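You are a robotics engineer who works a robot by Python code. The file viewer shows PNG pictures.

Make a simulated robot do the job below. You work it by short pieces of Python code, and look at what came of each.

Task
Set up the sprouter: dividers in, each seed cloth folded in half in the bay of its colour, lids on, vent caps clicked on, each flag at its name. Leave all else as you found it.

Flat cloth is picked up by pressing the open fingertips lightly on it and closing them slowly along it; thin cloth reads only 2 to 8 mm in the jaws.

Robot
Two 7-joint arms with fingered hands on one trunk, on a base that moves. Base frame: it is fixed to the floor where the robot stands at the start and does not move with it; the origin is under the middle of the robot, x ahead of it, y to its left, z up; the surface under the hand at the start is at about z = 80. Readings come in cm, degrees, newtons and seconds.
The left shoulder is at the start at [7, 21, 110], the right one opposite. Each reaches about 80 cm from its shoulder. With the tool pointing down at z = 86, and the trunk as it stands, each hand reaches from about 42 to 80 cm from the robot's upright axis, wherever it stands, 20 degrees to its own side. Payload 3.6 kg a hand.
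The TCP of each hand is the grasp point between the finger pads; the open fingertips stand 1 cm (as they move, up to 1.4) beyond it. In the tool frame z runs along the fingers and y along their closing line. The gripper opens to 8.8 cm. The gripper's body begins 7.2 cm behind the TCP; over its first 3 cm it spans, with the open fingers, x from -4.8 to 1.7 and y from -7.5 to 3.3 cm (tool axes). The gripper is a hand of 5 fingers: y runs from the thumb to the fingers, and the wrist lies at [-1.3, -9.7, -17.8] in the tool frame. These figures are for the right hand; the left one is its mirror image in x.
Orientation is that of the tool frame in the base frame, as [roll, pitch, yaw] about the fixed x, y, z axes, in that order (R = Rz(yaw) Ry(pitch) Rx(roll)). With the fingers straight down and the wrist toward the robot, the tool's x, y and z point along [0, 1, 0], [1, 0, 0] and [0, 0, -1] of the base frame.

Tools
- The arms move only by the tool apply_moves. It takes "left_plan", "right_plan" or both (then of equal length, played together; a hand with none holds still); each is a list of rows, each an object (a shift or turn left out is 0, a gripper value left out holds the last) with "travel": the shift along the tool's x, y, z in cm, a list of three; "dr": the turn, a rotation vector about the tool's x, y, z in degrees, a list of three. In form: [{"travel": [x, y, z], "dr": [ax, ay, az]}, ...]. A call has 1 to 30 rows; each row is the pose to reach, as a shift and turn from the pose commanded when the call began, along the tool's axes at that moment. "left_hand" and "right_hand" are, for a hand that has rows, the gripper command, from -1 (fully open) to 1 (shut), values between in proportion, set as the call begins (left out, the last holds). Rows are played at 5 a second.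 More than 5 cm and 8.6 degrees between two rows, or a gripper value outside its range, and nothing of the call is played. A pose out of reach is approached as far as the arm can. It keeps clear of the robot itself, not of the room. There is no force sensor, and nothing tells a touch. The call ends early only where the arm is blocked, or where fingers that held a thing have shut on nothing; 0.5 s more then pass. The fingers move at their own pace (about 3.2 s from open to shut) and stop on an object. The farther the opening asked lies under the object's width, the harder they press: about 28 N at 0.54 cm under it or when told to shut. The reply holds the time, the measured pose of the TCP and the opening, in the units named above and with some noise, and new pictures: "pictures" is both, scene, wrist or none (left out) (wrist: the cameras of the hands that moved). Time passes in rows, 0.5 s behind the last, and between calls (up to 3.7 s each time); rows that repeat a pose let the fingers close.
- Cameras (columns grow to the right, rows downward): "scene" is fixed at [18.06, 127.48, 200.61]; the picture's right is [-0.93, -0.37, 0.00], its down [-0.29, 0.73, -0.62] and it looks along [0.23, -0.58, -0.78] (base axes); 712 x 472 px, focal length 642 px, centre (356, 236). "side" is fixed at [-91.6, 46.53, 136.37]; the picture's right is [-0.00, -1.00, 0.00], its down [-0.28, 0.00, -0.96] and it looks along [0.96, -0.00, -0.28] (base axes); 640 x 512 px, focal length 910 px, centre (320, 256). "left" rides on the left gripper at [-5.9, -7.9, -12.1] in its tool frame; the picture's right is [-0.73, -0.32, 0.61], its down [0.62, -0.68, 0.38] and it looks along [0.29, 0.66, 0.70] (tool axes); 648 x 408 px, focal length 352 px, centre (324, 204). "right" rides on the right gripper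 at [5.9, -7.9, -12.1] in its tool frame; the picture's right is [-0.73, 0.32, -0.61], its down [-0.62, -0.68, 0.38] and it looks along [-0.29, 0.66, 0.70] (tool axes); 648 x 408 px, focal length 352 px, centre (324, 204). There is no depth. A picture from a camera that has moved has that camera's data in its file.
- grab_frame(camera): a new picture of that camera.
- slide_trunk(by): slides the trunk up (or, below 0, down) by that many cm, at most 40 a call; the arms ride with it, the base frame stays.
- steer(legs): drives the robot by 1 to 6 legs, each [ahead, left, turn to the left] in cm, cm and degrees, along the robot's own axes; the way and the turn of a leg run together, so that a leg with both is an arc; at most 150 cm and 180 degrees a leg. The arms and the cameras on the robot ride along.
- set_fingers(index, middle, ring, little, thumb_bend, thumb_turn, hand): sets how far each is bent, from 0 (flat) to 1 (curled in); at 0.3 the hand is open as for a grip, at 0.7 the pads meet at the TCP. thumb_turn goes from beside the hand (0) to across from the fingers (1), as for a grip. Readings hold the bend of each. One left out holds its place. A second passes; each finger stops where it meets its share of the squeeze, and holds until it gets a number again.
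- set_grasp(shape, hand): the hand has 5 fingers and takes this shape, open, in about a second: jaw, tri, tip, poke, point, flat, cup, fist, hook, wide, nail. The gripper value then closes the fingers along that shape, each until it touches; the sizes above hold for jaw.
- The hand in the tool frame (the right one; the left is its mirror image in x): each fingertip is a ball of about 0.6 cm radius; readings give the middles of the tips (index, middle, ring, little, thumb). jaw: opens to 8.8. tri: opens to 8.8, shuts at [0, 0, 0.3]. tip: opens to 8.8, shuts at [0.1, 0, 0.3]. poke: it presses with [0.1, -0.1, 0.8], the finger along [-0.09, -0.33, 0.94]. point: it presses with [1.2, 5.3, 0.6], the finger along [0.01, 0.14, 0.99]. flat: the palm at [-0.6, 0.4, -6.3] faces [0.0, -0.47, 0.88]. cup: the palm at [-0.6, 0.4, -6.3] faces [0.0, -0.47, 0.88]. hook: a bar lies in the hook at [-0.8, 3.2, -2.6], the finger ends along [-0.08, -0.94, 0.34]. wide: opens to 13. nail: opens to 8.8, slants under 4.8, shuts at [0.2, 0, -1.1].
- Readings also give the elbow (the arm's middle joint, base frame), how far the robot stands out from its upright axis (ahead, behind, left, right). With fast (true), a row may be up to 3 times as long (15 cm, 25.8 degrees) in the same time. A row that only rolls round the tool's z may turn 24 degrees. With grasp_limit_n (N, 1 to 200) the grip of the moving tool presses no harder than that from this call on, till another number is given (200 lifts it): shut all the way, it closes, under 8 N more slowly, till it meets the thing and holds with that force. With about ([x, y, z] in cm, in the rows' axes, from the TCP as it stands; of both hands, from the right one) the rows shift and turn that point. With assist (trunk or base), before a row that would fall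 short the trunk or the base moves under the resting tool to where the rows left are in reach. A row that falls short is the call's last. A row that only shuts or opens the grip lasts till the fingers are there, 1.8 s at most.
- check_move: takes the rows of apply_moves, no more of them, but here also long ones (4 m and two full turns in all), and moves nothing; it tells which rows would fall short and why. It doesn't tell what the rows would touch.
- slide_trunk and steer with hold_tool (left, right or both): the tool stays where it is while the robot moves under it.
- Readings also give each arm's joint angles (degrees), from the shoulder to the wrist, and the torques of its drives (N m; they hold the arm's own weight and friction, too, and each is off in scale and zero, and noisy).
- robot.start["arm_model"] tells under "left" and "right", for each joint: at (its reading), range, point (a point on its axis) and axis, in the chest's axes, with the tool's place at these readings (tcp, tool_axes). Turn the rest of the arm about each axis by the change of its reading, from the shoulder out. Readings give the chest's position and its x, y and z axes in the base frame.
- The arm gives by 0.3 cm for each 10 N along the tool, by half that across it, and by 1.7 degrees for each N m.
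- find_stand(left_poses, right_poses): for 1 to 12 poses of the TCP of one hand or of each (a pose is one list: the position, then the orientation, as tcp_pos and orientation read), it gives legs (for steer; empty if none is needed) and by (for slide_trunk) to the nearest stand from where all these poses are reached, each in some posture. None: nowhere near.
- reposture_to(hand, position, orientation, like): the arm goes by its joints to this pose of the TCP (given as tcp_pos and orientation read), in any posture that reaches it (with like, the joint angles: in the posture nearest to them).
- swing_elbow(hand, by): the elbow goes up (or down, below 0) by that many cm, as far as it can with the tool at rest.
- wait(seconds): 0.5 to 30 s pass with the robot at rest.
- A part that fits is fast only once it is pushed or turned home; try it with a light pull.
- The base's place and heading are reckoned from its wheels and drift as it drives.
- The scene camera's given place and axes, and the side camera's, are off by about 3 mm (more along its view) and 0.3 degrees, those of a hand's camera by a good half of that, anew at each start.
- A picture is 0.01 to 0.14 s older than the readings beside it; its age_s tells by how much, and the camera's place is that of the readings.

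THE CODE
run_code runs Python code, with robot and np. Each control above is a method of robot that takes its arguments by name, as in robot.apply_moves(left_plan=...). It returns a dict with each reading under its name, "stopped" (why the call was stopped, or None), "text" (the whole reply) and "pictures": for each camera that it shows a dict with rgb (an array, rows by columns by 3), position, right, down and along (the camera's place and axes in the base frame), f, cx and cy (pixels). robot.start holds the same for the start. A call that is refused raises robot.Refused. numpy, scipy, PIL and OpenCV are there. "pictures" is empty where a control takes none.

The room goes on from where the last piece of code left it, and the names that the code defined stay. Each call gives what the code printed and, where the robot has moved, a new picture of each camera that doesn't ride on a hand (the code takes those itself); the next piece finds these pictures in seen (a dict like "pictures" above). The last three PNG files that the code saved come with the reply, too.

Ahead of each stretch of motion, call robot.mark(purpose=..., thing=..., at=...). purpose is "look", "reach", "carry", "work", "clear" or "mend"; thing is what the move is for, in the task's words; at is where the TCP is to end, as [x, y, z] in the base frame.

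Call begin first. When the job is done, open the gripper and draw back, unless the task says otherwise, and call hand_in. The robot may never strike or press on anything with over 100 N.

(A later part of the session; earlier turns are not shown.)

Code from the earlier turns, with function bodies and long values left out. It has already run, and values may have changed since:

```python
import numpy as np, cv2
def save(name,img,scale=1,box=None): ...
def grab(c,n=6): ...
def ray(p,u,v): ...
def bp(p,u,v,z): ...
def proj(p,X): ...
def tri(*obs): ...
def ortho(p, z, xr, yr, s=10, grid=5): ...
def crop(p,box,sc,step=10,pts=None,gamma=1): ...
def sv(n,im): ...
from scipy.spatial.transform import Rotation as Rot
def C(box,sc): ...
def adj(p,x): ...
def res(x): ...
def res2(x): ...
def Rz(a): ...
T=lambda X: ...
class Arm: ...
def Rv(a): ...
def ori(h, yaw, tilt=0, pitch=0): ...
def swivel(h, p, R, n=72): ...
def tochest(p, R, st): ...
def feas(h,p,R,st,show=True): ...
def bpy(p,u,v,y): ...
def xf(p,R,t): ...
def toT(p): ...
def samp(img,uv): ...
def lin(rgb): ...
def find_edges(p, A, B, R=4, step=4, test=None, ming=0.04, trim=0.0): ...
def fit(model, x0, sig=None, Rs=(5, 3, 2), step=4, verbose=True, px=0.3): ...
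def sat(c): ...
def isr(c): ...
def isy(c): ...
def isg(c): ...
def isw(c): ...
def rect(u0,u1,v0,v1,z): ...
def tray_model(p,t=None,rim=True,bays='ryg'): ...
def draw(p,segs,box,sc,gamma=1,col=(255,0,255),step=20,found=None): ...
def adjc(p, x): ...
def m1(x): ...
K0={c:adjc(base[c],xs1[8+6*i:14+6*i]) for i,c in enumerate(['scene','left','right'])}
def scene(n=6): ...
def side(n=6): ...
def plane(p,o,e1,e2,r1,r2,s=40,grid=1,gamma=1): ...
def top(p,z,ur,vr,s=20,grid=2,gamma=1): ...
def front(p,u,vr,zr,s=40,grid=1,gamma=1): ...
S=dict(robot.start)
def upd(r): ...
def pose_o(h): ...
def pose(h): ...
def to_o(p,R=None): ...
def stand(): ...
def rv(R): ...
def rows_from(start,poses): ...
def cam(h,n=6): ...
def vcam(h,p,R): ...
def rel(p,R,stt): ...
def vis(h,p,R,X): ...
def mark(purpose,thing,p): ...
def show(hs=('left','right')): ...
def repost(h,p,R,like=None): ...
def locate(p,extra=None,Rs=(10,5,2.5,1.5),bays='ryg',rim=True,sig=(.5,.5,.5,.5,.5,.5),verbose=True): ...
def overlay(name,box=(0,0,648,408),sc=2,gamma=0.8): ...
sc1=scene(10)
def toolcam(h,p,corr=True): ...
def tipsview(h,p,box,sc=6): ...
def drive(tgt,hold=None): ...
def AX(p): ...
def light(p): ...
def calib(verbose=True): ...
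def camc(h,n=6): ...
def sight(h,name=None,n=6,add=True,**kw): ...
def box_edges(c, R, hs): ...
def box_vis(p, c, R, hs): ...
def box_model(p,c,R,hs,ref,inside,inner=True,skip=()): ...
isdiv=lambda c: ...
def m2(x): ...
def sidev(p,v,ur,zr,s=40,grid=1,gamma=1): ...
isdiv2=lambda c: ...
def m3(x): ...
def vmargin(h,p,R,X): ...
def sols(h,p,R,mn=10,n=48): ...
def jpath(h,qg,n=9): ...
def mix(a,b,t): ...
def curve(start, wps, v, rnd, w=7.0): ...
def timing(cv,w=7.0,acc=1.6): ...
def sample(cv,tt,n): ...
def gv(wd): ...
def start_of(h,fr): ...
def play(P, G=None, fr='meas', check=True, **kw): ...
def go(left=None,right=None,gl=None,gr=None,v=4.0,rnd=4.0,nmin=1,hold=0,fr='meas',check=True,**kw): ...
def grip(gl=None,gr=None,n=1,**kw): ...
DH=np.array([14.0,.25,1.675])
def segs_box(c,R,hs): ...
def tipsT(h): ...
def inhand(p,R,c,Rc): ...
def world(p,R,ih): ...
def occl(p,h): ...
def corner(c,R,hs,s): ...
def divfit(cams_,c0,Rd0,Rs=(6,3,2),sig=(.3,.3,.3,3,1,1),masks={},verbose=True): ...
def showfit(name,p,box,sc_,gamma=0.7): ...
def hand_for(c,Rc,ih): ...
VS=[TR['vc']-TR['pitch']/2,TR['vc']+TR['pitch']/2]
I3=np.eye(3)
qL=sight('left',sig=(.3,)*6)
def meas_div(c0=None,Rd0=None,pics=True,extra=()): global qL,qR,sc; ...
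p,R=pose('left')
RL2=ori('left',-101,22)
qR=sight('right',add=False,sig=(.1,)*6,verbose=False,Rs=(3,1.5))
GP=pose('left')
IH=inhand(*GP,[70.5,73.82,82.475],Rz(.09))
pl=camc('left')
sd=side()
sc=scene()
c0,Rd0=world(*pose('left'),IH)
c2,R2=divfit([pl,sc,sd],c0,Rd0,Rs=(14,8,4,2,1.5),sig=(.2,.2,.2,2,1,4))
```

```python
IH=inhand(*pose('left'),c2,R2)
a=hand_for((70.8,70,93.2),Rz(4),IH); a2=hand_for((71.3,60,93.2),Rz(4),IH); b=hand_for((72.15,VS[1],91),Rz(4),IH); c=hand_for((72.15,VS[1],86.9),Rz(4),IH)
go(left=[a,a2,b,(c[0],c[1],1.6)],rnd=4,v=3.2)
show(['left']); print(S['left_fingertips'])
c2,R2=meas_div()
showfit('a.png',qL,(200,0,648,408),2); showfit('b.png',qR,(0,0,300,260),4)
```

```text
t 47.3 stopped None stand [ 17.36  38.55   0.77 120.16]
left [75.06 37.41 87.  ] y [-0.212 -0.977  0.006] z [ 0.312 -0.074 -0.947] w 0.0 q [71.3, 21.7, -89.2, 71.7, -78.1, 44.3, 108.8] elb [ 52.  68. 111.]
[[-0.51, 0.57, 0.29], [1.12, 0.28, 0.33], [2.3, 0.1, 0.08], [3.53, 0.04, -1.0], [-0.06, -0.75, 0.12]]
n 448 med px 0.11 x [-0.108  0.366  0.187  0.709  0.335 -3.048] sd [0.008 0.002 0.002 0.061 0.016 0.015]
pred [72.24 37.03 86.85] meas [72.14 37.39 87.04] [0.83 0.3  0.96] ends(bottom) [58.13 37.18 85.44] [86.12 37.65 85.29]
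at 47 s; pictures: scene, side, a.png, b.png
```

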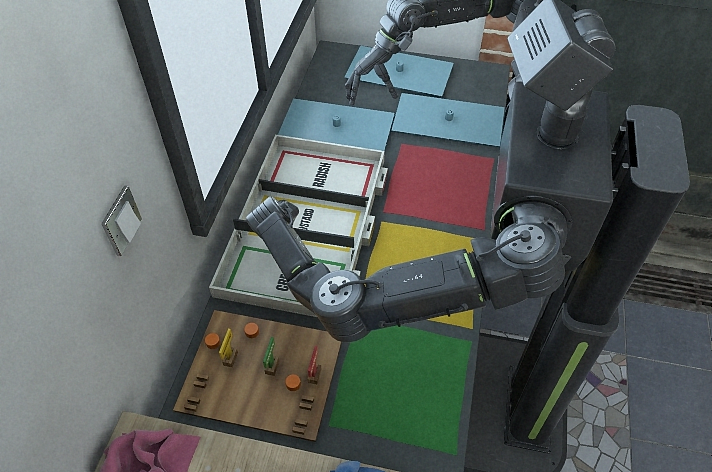

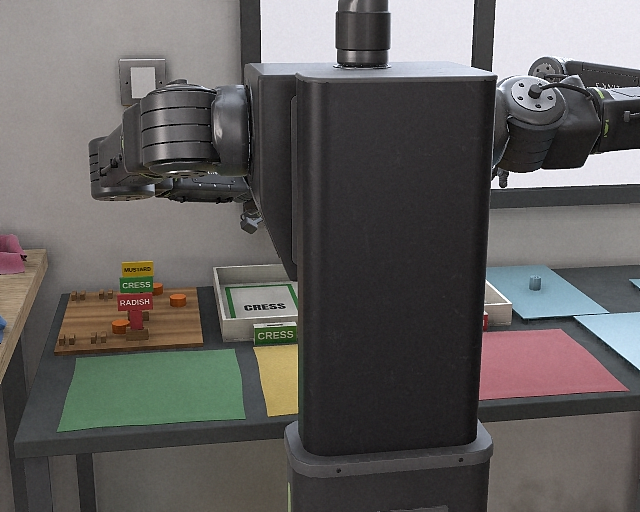

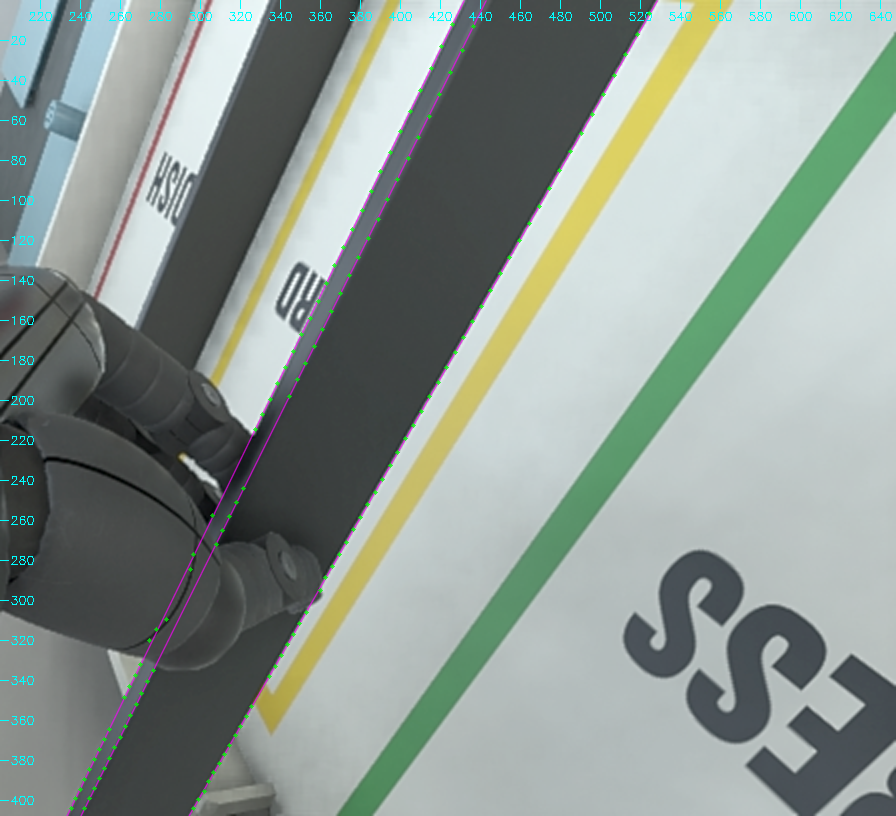

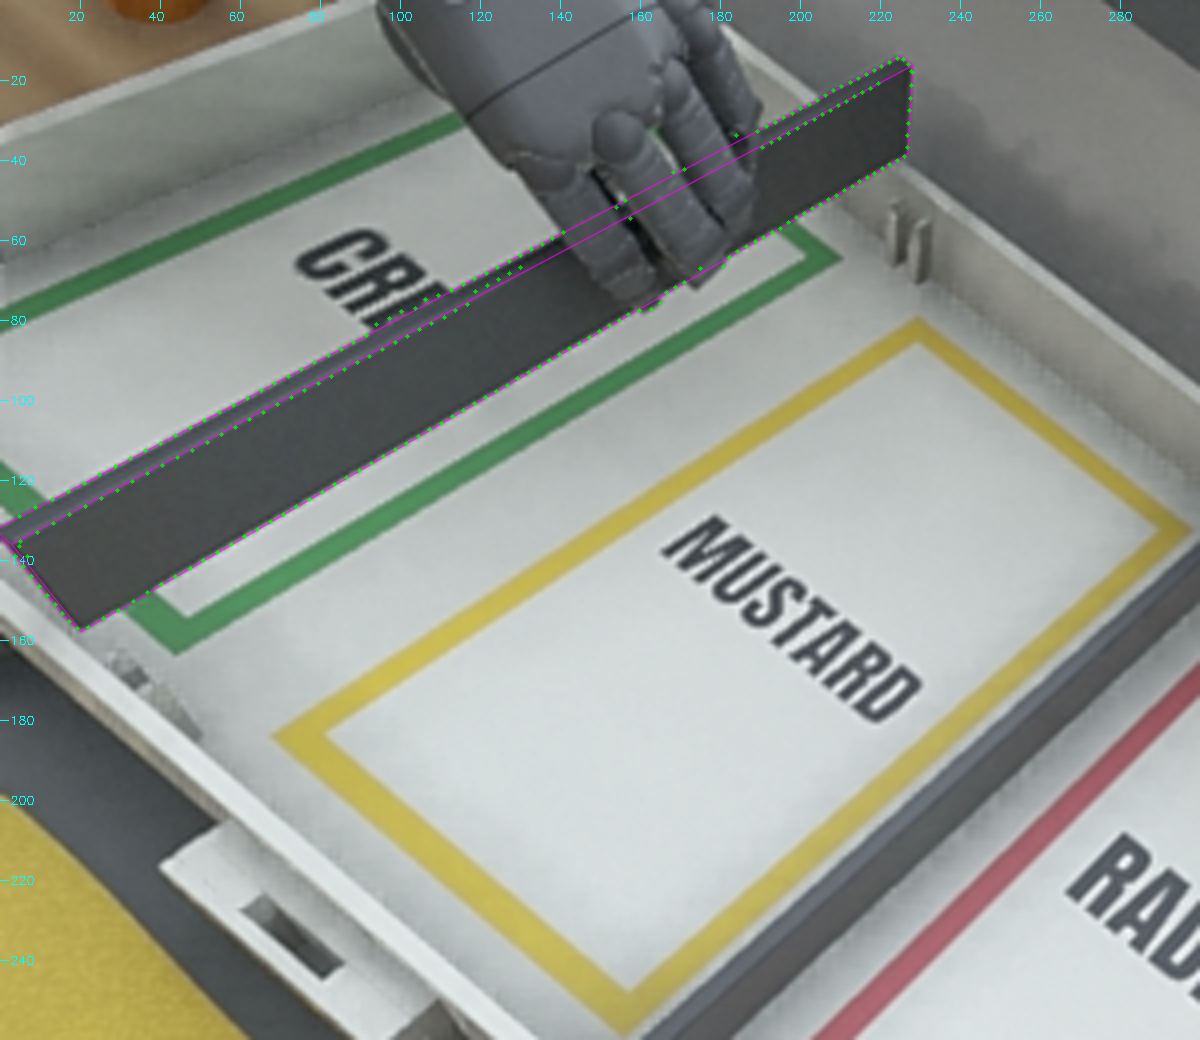

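```python
IH=inhand(*pose('left'),c2,R2)
go(left=[hand_for((72.15,VS[1],86.1),I3,IH)],v=0.8,nmin=4)
print(S['left_fingertips'])
c2,R2=meas_div()
```

```text
[[-0.44, 0.51, 0.26], [1.12, 0.28, 0.33], [2.3, 0.1, 0.08], [3.53, 0.04, -1.0], [-0.06, -0.75, 0.12]]
n 433 med px 0.10 x [ 0.005  0.115  0.043 -0.101  0.66  -1.756] sd [0.009 0.002 0.002 0.06  0.016 0.016]
pred [72.15 37.02 86.18] meas [72.16 37.13 86.23] [-0.18  0.85 -1.79] ends(bottom) [58.14 37.56 84.76] [86.13 36.69 84.34]
at 48 s; pictures: scene, side
```

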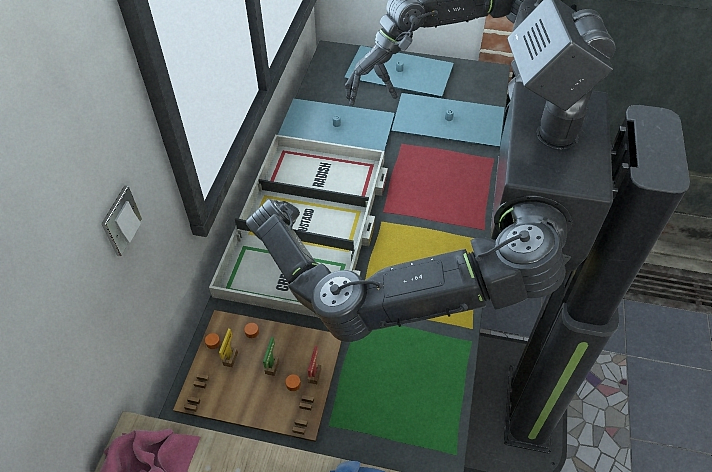

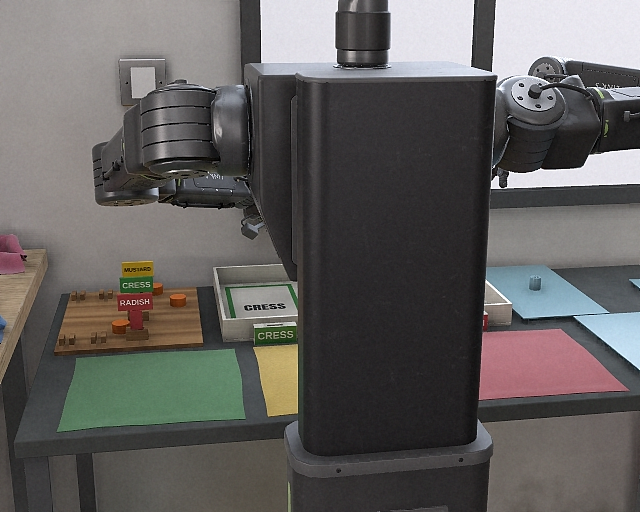

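```python
IH=inhand(*pose('left'),c2,R2)
go(left=[hand_for((72.15,VS[1],85.95),I3,IH),hand_for((72.15,VS[1],85.55),I3,IH)],v=0.3,nmin=5,rnd=0.1)
print(S['left_fingertips'])
c2,R2=meas_div()
```

```text
[[-0.44, 0.51, 0.26], [1.12, 0.28, 0.33], [2.3, 0.1, 0.08], [3.53, 0.04, -1.0], [-0.06, -0.75, 0.12]]
n 343 med px 0.15 x [ -0.029  -0.253   0.027 -10.703   0.039  -0.199] sd [0.011 0.003 0.004 0.179 0.022 0.022]
pred [72.18 37.05 85.51] meas [72.15 36.8  85.54] [-10.48   0.04   0.11] ends(bottom) [58.15 36.47 83.9 ] [86.15 36.52 83.88]
at 50 s; pictures: scene, side
```

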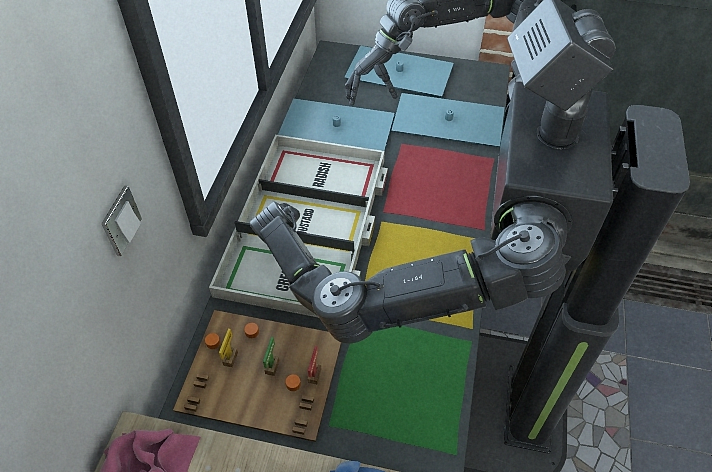

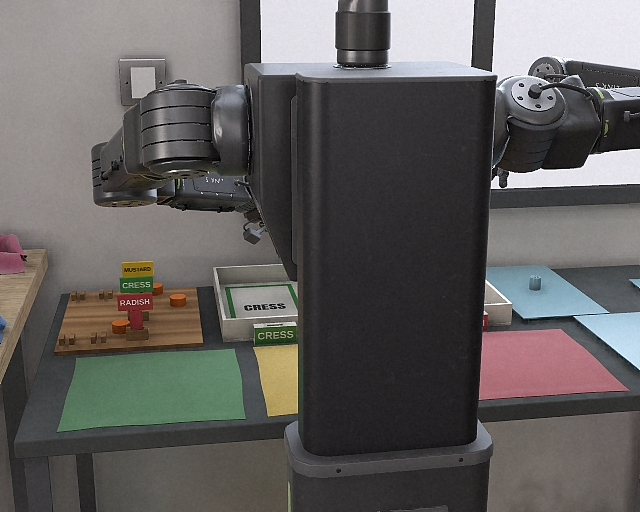

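```python
showfit('a.png',qL,(200,0,648,408),2)
c0,Rd0=world(*pose('left'),IH)
c2,R2=divfit([qL,qR,sc],c0,Rd0,Rs=(3,2,1.5),sig=(.1,.1,.1,1,.5,1))
def prd(c,R): print('meas',np.round(c,2),np.round(Rot.from_matrix(R).as_euler('xyz',degrees=True),2),'ends(bottom)',np.round(corner(c,R,DH,(-1,0,-1)),2),np.round(corner(c,R,DH,(1,0,-1)),2))
prd(c2,R2)
showfit('b.png',qL,(200,0,648,408),2); showfit('c.png',qR,(0,0,300,260),4)
```

```text
n 385 med px 0.13 x [-0.006  0.014  0.003  0.149  0.017 -0.138] sd [0.011 0.003 0.003 0.1   0.017 0.018]
meas [72.17 37.06 85.51] [ 0.37 -0.02  0.17] ends(bottom) [58.17 37.03 83.83] [86.17 37.12 83.84]
at 50 s; pictures: a.png, b.png, c.png
```

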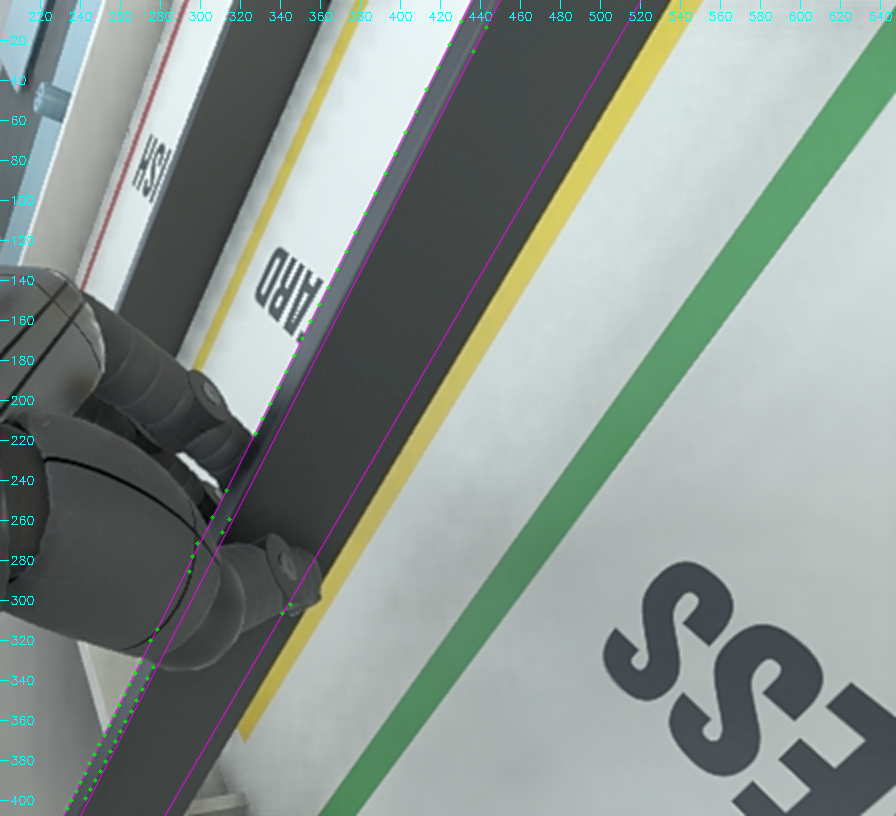

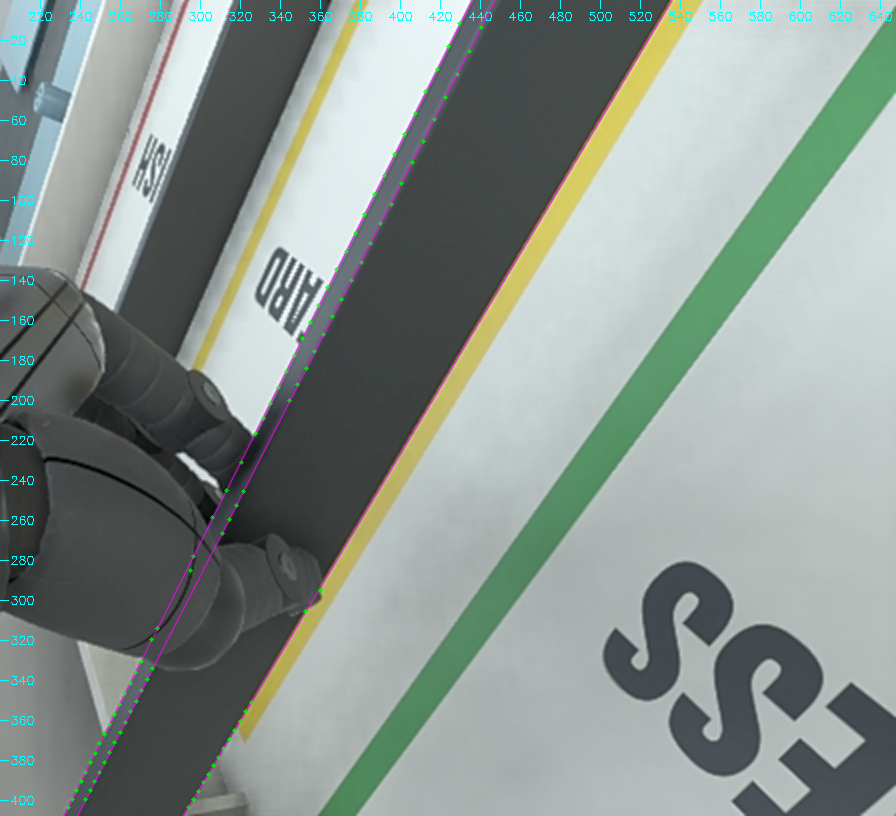

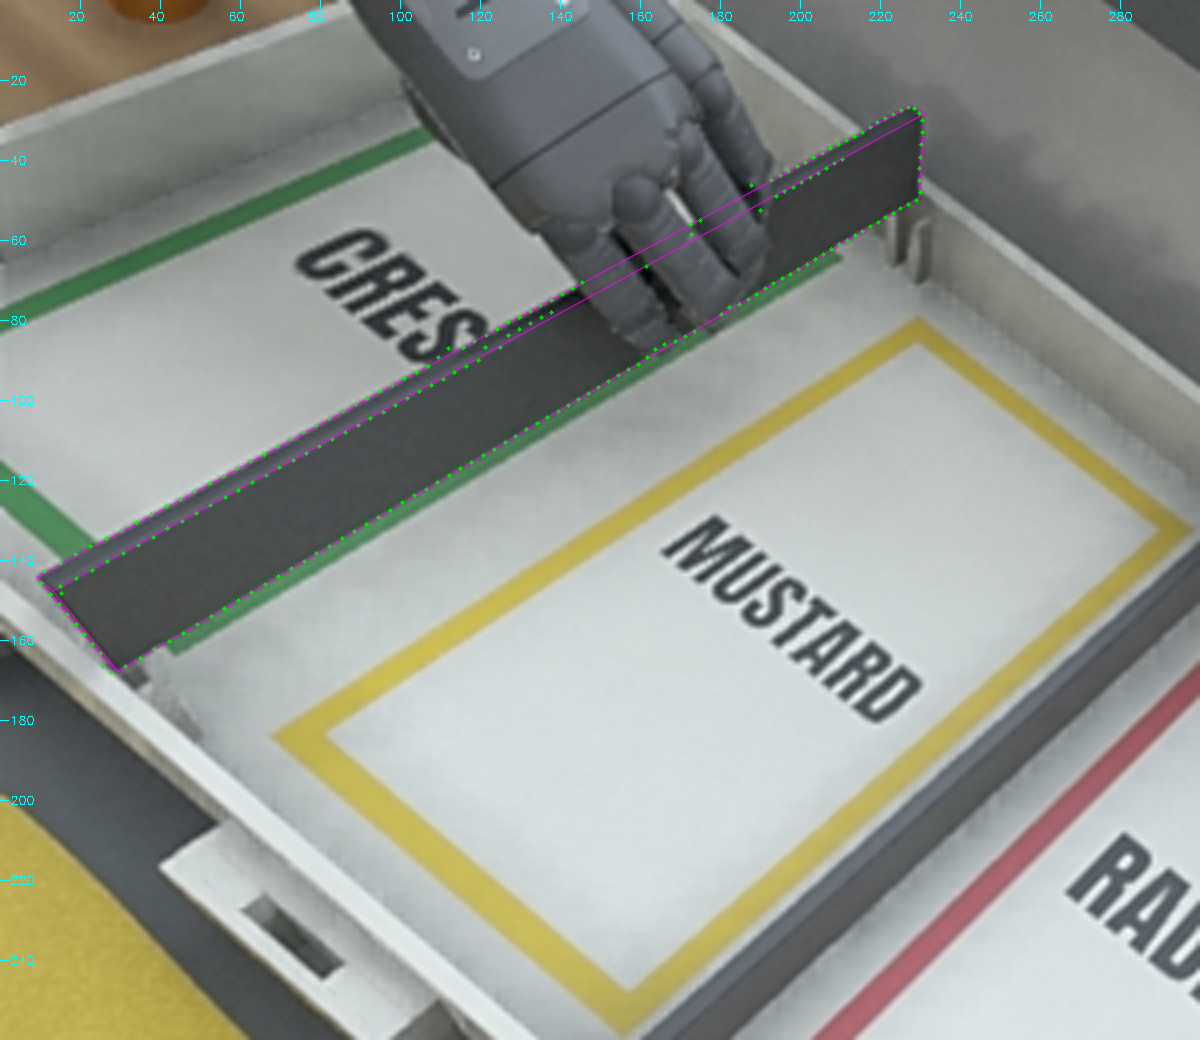

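```python
IH=inhand(*pose('left'),c2,R2)
mark('work','divider',hand_for((72.15,VS[1],82.2),I3,IH)[0])
go(left=[hand_for((72.15,VS[1],85.2),I3,IH),hand_for((72.15,VS[1],82.2),I3,IH)],v=0.42,rnd=0.1)
show(['left']); print(S['left_joint torques'])
qR=sight('right',add=False,sig=(.1,)*6,verbose=False,Rs=(3,1.5)); qL=sight('left',add=False,sig=(.2,)*6,verbose=False,Rs=(5,3,1.5)); sc=scene()
c0,Rd0=world(*pose('left'),IH); prd(c0,Rd0)
c2,R2=divfit([qL,qR,sc],c0,Rd0,Rs=(4,2,1.5),sig=(.1,.1,.1,1,.5,1)); prd(c2,R2)
showfit('a.png',qL,(200,0,648,408),2); showfit('b.png',qR,(0,0,300,260),4); showfit('c.png',sc,(210,190,380,290),8)
```

```text
t 52.0 stopped None stand [ 17.36  38.55   0.77 120.16]
left [75.03 36.93 82.27] y [-0.195 -0.981  0.02 ] z [ 0.332 -0.085 -0.94 ] w 0.0 q [65.9, 19.2, -89.2, 66.4, -78.5, 39.6, 103.8] elb [ 52.  67. 108.]
[13.77, -0.43, 4.53, 1.01, 0.2, -0.19, 0.01]
meas [72.11 36.99 82.3 ] [-0.13 -0.13  0.1 ] ends(bottom) [58.11 36.96 80.59] [86.11 37.01 80.65]
n 404 med px 0.11 x [ 0.214  0.01   0.03  -0.057  0.107 -0.112] sd [0.025 0.003 0.003 0.063 0.019 0.018]
meas [72.32 37.   82.33] [-0.19 -0.02 -0.01] ends(bottom) [58.32 36.99 80.65] [86.32 36.99 80.66]
at 52 s; pictures: scene, side, a.png, b.png, c.png
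```

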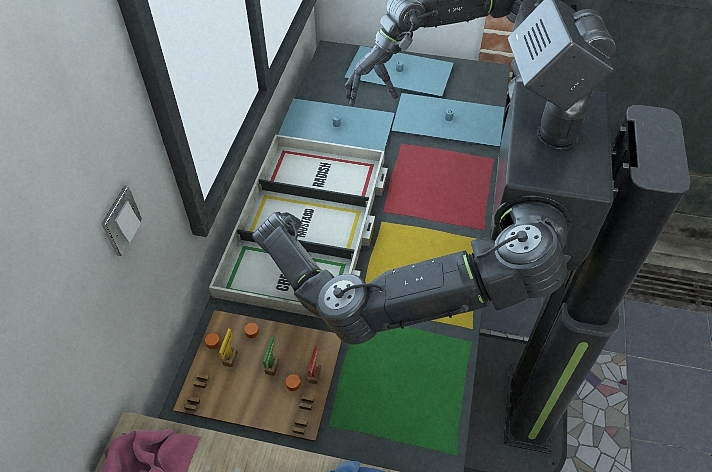

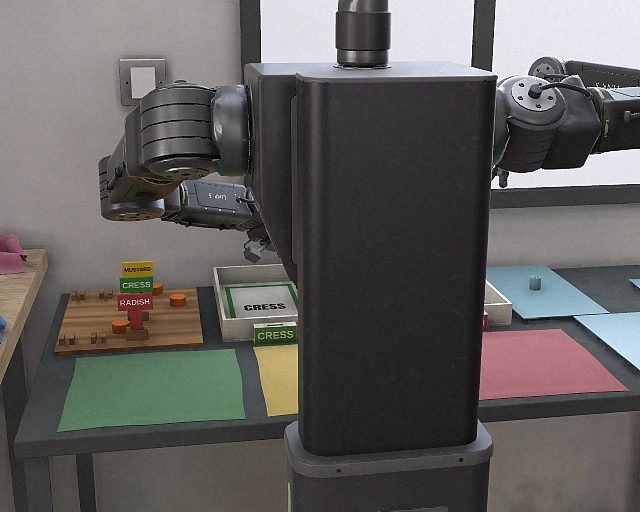

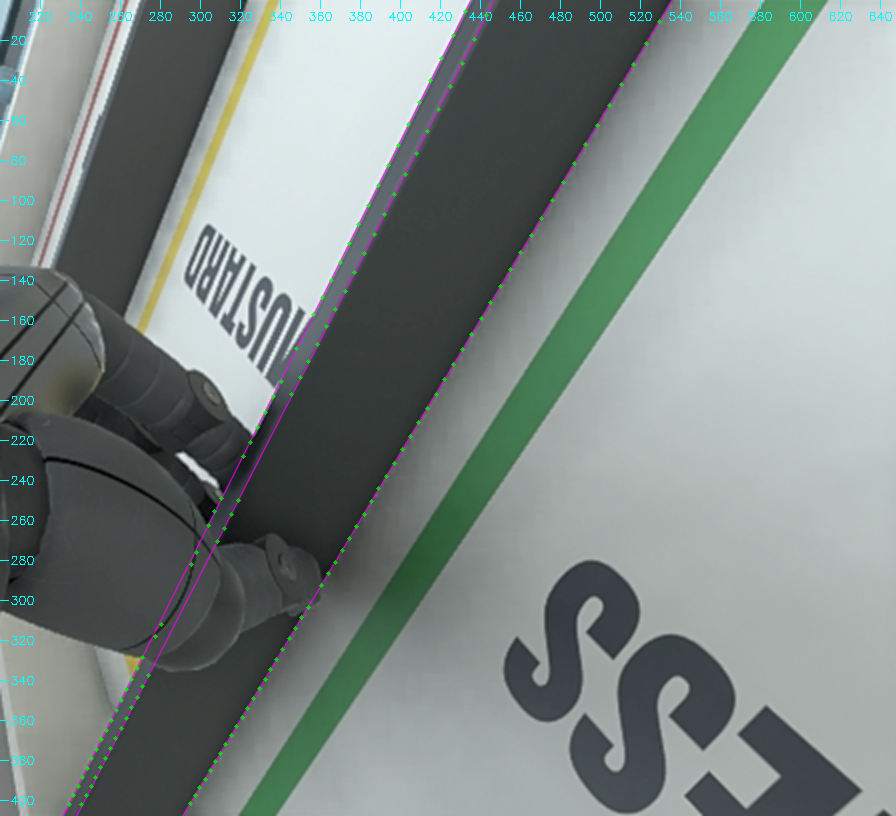

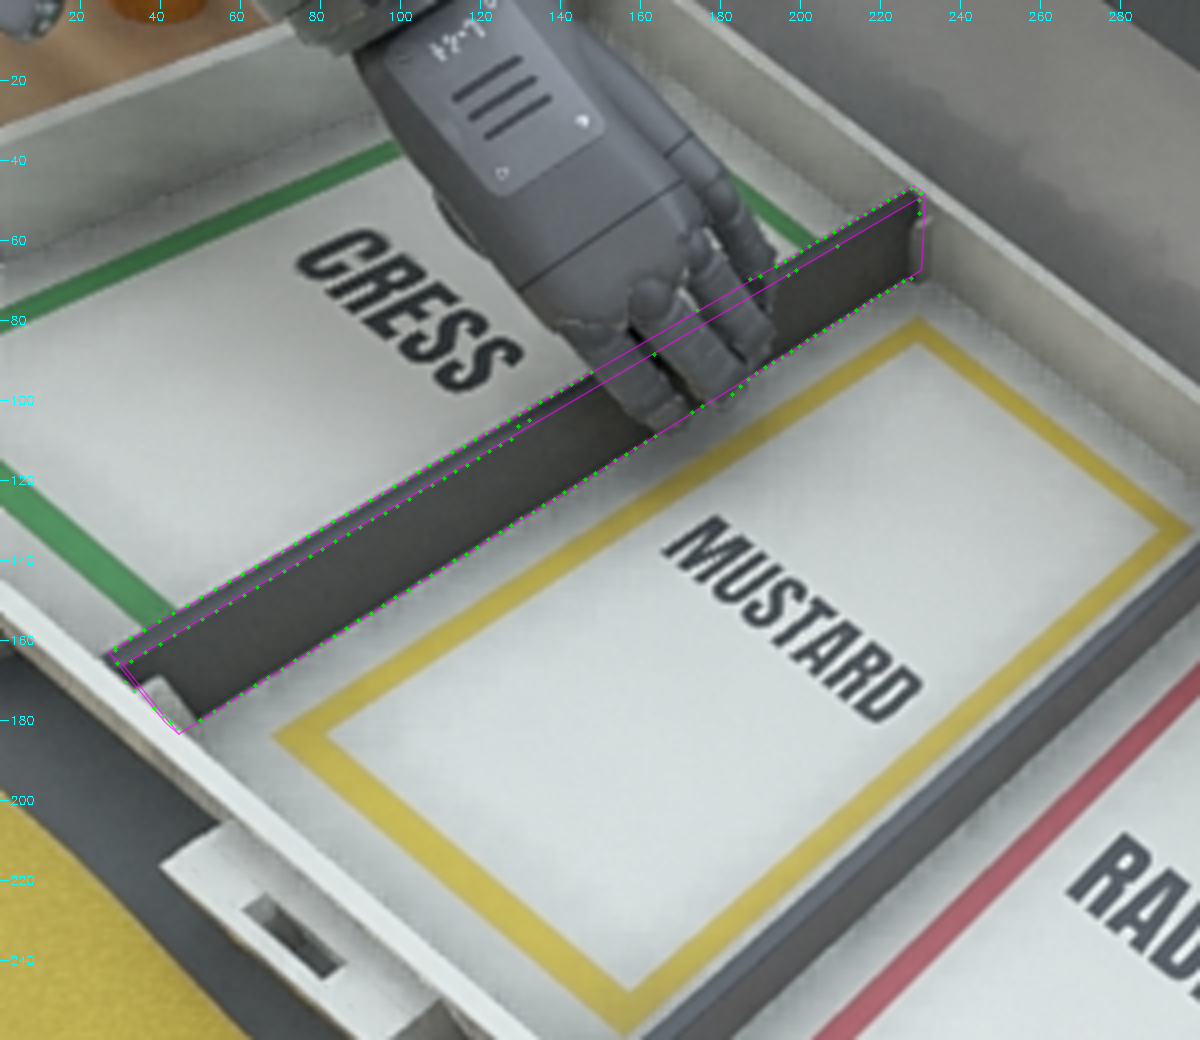

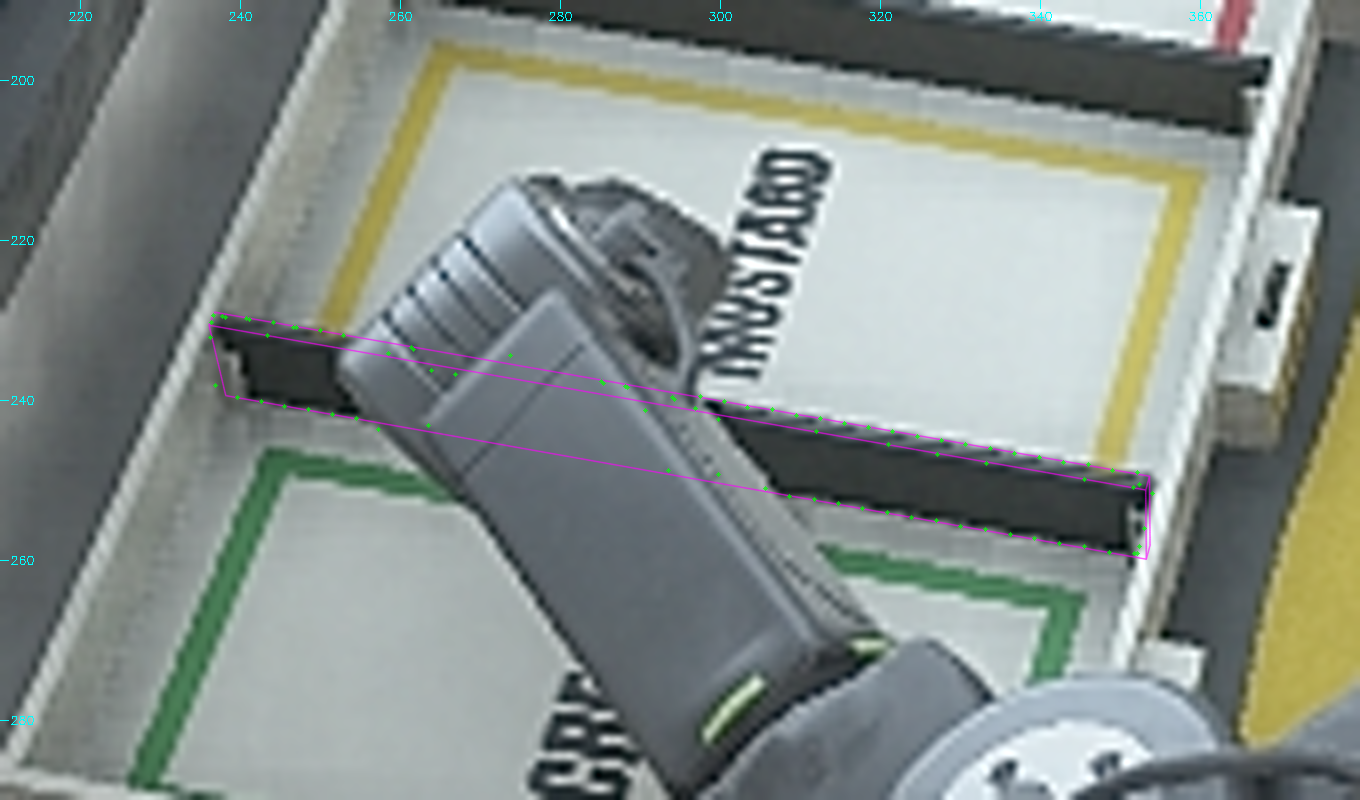

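```python
def cloth_mask(p,c):
    im=cv2.GaussianBlur(p['rgb'],(0,0),0.6).astype(np.float32); r,g,b=im[...,0],im[...,1],im[...,2]
    return {'r':(r>1.3*g)&(r>1.15*b)&(b>0.85*g)&(r>50),'y':(r>1.35*b)&(g>1.3*b)&(g>0.72*r)&(r>0.95*g)&(r>70),'g':(g>1.25*r)&(g>1.15*b)&(g>40)}[c]
sc0T=K0['scene']
sv('a.png',top(sc1,80.25,(26,58),(-8,82),16,2))
for z in (88,100,105): print(z,[np.round(bp(sc0T,u,471,z),0) for u in (300,400,500,600)])
def feasb(h,p,R,st,br):
    pc,Rc=tochest(p,R,st); out,D=swivel(h,pc,Rc,48)
    out=[o for o in out if o[1][1]<90 and np.sign(o[1][5])==br and o[1][2]<0]
    if not out: print(h,p,'D %.1f none'%D); return
    m,q,e=max(out,key=lambda o:o[0]); print(h,p,'D %.1f m %.0f n %d'%(D,m,sum(o[0]>3 for o in out)),np.round(q),np.round(Rz(st[2])@e+[st[0],st[1],st[3]]))
for tf in (10,):
  RF=ori('left',-90,tf); RN=ori('right',90,5)
  for st_,pts in [((-6,52,0,120),[(51.1,32.2,64.5,81),(51.1,32.2,64.5,90),(55,36.1,62,97)]),((21,38.5,0,120),[(81.4,62.5,51,97),(81.4,62.5,51,91),(81.4,62.5,41,83)])]:
    print(st_)
    for uf,un,v,z in pts:
        feasb('left',(uf,v,z),RF,st_,1); feasb('right',(un,v,z),RN,st_,-1)
```

```text
88 [array([56., 89., 88.]), array([39., 85., 88.]), array([22., 81., 88.]), array([ 5., 78., 88.])]
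100 [array([ 54.,  92., 100.]), array([ 39.,  89., 100.]), array([ 24.,  86., 100.]), array([  9.,  82., 100.])]
105 [array([ 54.,  94., 105.]), array([ 39.,  91., 105.]), array([ 25.,  88., 105.]), array([ 10.,  84., 105.])]
(-6, 52, 0, 120)
left (51.1, 64.5, 81) D 53.0 m 39 n 14 [  71.   34. -100.   68.  -60.   42.  100.] [ 26.  88. 111.]
right (32.2, 64.5, 81) D 44.6 m 36 n 16 [ 59.  14. -94.  95.  57. -45.  -6.] [ 27.  27. 104.]
left (51.1, 64.5, 90) D 50.0 m 37 n 12 [  88.   38. -110.   79.  -54.   42.  107.] [ 27.  90. 118.]
right (32.2, 64.5, 90) D 41.2 m 36 n 15 [  82.   13. -104.  105.   68.  -41.    7.] [ 31.  26. 115.]
left (55, 62, 97) D 52.6 m 32 n 11 [  98.   30. -115.   69.  -42.   48.  105.] [ 29.  86. 123.]
right (36.1, 62, 97) D 41.4 m 40 n 14 [  93.   18. -102.  104.   87.  -41.   -4.] [ 31.  24. 121.]
(21, 38.5, 0, 120)
left (81.4, 51, 97) D 52.0 m 30 n 11 [  95.   35. -109.   71.  -48.   51.  106.] [ 55.  74. 121.]
right (62.5, 51, 97) D 42.3 m 37 n 14 [  91.   14. -100.  102.   85.  -43.   -1.] [ 58.  13. 120.]
left (81.4, 51, 91) D 53.0 m 34 n 12 [  88.   33. -109.   67.  -49.   47.  101.] [ 55.  74. 118.]
right (62.5, 51, 91) D 43.4 m 36 n 15 [  83.   13. -103.   99.   77.  -40.   -2.] [ 58.  13. 116.]
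left (81.4, 41, 83) D 55.9 m 39 n 17 [  75.   17. -102.   54.  -58.   42.  105.] [ 57.  65. 112.]
right (62.5, 41, 83) D 41.8 m 41 n 14 [  72.   29. -104.  103.   73.  -35.  -15.] [ 54.   5. 111.]
at 52 s; pictures: a.png
```

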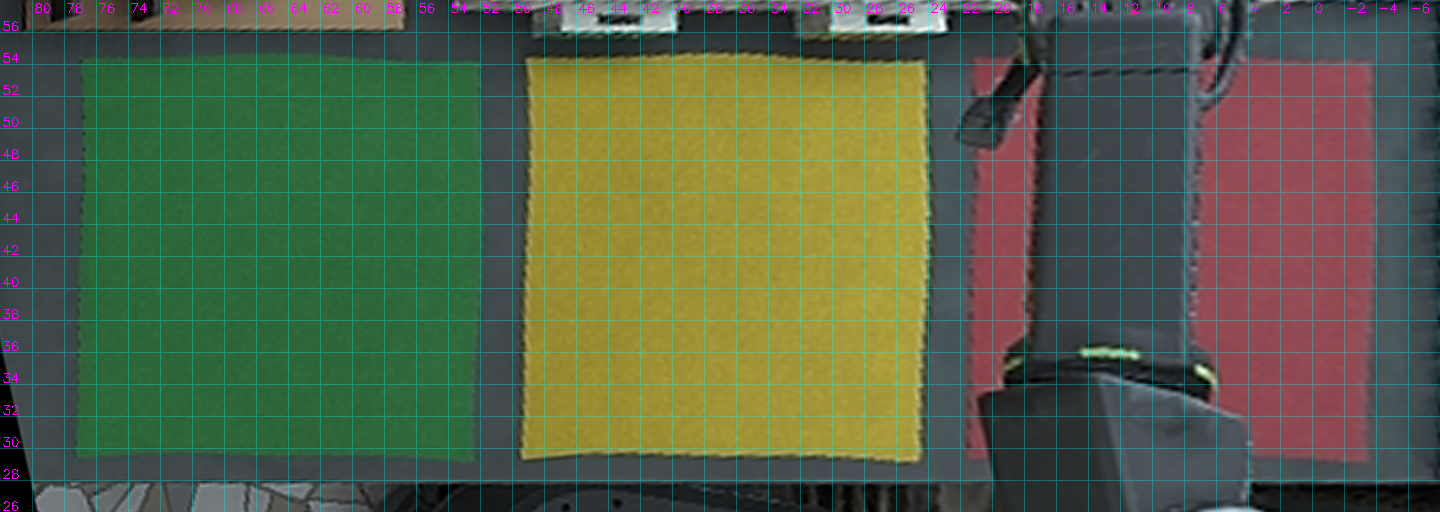

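```python
RF=ori('left',-90,10); RN=ori('right',90,5)
p,R=pose('left')
mark('clear','divider',p+[0,0,8])
grip(gl=gv(4.8),n=2)
mark('reach','green seed cloth',(51.1,64.5,81.3))
st=stand(); Rb=Rz(st[2]); pp=Rb@np.array([57.1,12.5,0])+[st[0],st[1],93]
go(left=[(p+[0,0,6],R,2.5),(pp,Rb@RF)],rnd=4)
show(['left']); print(S['left_fingertips'])
qL=sight('left',sig=(.2,)*6,Rs=(5,3,1.5)); calib()
sc=scene(); sv('a.png',crop(sc,(200,125,400,330),6))
drive((-6,52,0)); show()
ss=[s for s in sols('right',(32.2,64.5,93),RN) if s[1][0]>0 and s[1][5]<0 and s[1][1]<90]
qg=max(ss,key=lambda s:s[0])[1]; print(np.round(qg)); jpath('right',qg)
```

```text
t 56.1 stopped None stand [ 17.36  38.55   0.77 120.16]
left [74.35 51.78 92.96] y [ 0.004 -1.     0.003] z [ 0.177 -0.002 -0.984] w 4.72 q [76.6, 42.1, -86.4, 82.7, -72.2, 53.9, 116.8] elb [ 48.  78. 115.]
[[-0.45, 3.03, 0.21], [0.87, 2.99, 0.27], [2.42, 2.98, -0.03], [3.59, 3.29, -1.1], [-0.01, -3.07, 0.29]]
n 807 med px 0.12 x [-0.019  0.031 -0.035  0.122  0.105 -0.06 ] sd [0.013 0.012 0.006 0.018 0.02  0.014]
mc [-0.06 -0.11 -0.16  0.06  0.1  -0.22 -0.06 -0.03  0.36  0.01  0.08 -0.31] z,tilt [-0.06 -0.01 -0.01] stands [[0.27, -0.19, 0.11], [0.55, 0.29, 0.25]]
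res [[0.03, 0.13, -0.05, -0.03, 0.02, 0.02], [-0.01, -0.08, -0.04, -0.01, 0.03, -0.03], [0.05, -0.11, -0.05, 0.11, 0.09, -0.09], [-0.01, 0.02, 0.01, 0.06, 0.05, -0.04]]
leg [-23.3  13.5  -0.7] None
t 58.5 stopped None stand [ -6.45  52.25  -0.2  120.16]
left [50.66 64.79 93.05] y [-0.006 -1.     0.001] z [ 0.177 -0.002 -0.984] w 4.72 q [76.7, 42.2, -86.5, 82.8, -72.2, 54.0, 116.9] elb [ 25.  91. 115.]
right [ 35.63  22.05 105.17] y [ 0.964  0.214 -0.16 ] z [-0.221  0.301 -0.928] w 8.78 q [127.8, 88.5, -123.0, 121.4, -80.6, 60.8, -153.2] elb [  4.   0. 121.]
[  86.   14. -103.  106.   73.  -42.    6.]
tcp [ 35.  22. 105.] elb [  4.   0. 121.] wr [ 30.  14. 123.]
tcp [ 37.  32. 109.] elb [  8.   1. 123.] wr [ 32.  17. 123.]
tcp [ 39.  40. 114.] elb [ 12.   3. 125.] wr [ 35.  21. 122.]
tcp [ 42.  45. 117.] elb [ 17.   6. 125.] wr [ 37.  26. 121.]
tcp [ 47.  50. 117.] elb [ 21.   9. 125.] wr [ 38.  32. 119.]
tcp [ 49.  54. 113.] elb [ 25.  12. 124.] wr [ 38.  37. 117.]
tcp [ 48.  58. 106.] elb [ 27.  17. 122.] wr [ 37.  43. 115.]
tcp [42. 61. 98.] elb [ 30.  21. 120.] wr [ 35.  49. 113.]
tcp [32. 64. 93.] elb [ 31.  26. 117.] wr [ 32.  55. 111.]
at 58 s; pictures: scene, side, a.png
```

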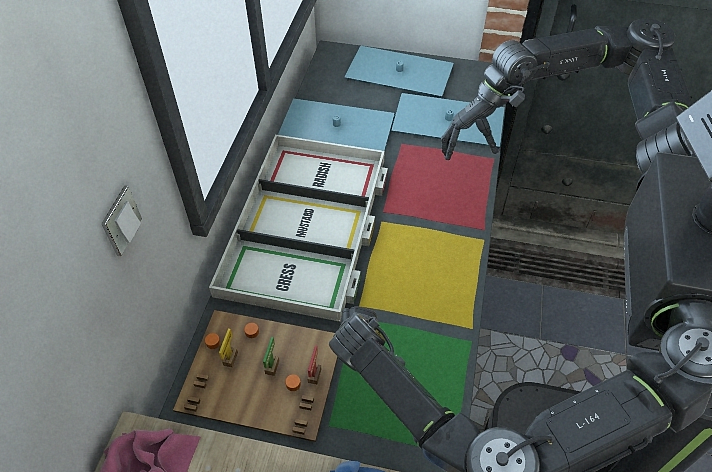

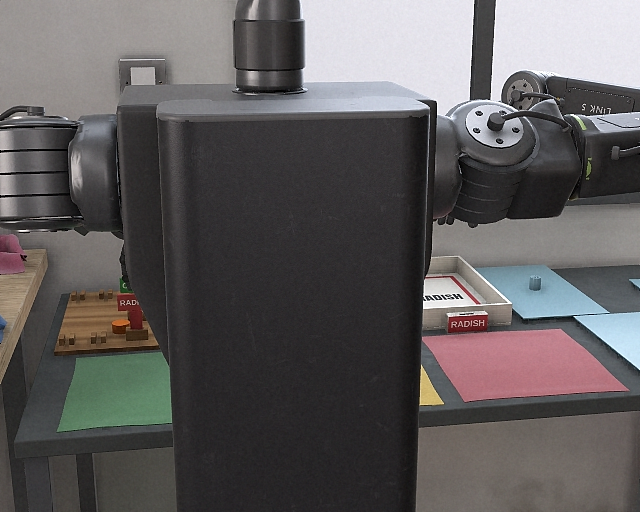

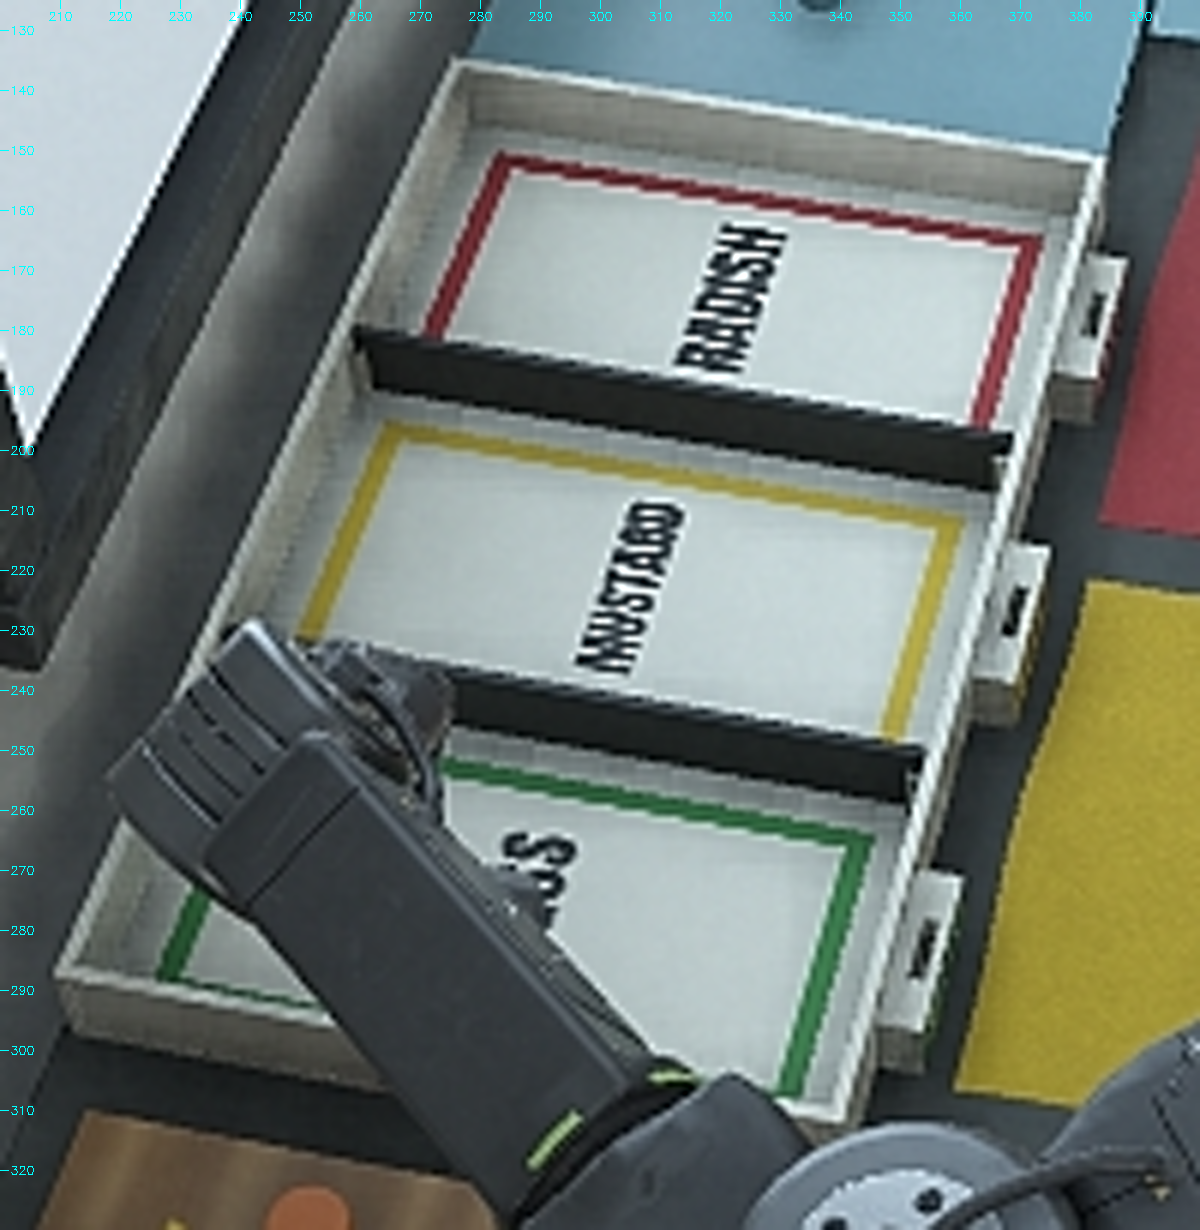

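```python
STN=2
qR=sight('right','b.png',Rs=(12,6,3,1.5),sig=(1,)*6); calib()
qL=sight('left','a.png',sig=(.2,)*6); calib()
PR1=(31,52,94)
ss=[s for s in sols('right',PR1,RN) if s[1][0]>0 and s[1][5]<0 and s[1][1]<90]
qg=max(ss,key=lambda s:s[0])[1]; print(np.round(qg)); jpath('right',qg)
r=repost('right',PR1,RN,qg); show()
qR=camc('right'); sv('c.png',crop(qR,(0,0,648,408),2,20))
```

```text
n 472 med px 0.10 x [ 0.189 -0.325  0.159 -0.068  0.077  0.024] sd [0.043 0.028 0.026 0.03  0.037 0.021]
mc [-0.06 -0.11 -0.16  0.07  0.1  -0.22 -0.07 -0.04  0.34  0.    0.1  -0.31] z,tilt [-0.07 -0.01 -0.02] stands [[0.27, -0.18, 0.1], [0.54, 0.3, 0.24], [0.19, 0.14, 0.31]]
res [[-0.02, -0.09, -0.02, 0.0, 0.02, -0.03], [0.05, -0.11, -0.05, 0.11, 0.09, -0.09], [-0.01, 0.02, 0.01, 0.06, 0.05, -0.04], [0.0, -0.0, -0.04, -0.04, 0.04, -0.03]]
n 210 med px 0.13 x [-0.021 -0.125  0.112  0.012  0.053  0.006] sd [0.046 0.052 0.05  0.054 0.058 0.03 ]
mc [-0.06 -0.11 -0.11  0.07  0.11 -0.22 -0.07 -0.04  0.37  0.    0.1  -0.31] z,tilt [-0.09 -0.01 -0.02] stands [[0.29, -0.19, 0.1], [0.56, 0.29, 0.24], [0.22, 0.22, 0.32]]
res [[0.05, -0.13, -0.05, 0.11, 0.08, -0.09], [-0.01, 0.01, 0.0, 0.06, 0.04, -0.03], [-0.01, -0.06, -0.05, -0.03, 0.03, -0.04], [0.01, 0.06, 0.02, 0.0, 0.04, 0.0]]
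[ 103.   33. -121.  124.   78.  -27.    3.]
tcp [ 35.  22. 105.] elb [  4.   0. 121.] wr [ 30.  14. 123.]
tcp [ 35.  32. 109.] elb [  7.   1. 123.] wr [ 32.  17. 123.]
tcp [ 36.  39. 113.] elb [ 10.   2. 124.] wr [ 33.  20. 122.]
tcp [ 38.  43. 116.] elb [ 13.   3. 125.] wr [ 34.  24. 121.]
tcp [ 41.  47. 116.] elb [ 17.   5. 126.] wr [ 34.  28. 119.]
tcp [ 44.  49. 113.] elb [ 20.   8. 126.] wr [ 34.  31. 117.]
tcp [ 43.  50. 106.] elb [ 23.  10. 126.] wr [ 33.  35. 116.]
tcp [39. 52. 99.] elb [ 25.  13. 126.] wr [ 32.  39. 114.]
tcp [31. 52. 94.] elb [ 27.  16. 125.] wr [ 31.  42. 112.]
t 61.7 stopped None stand [ -6.05  52.27  -0.27 120.24]
left [51.17 64.78 93.  ] y [-0.009 -1.     0.003] z [ 0.175 -0.005 -0.985] w 4.72 q [76.6, 42.2, -86.5, 82.9, -72.3, 53.9, 116.9] elb [ 25.  91. 115.]
right [30.98 52.01 94.02] y [0.005 1.    0.002] z [ 0.083  0.002 -0.997] w 8.78 q [100.2, 34.4, -118.2, 125.8, 74.9, -30.1, 5.0] elb [ 28.  16. 124.]
at 62 s; pictures: scene, side, b.png, a.png, c.png
```

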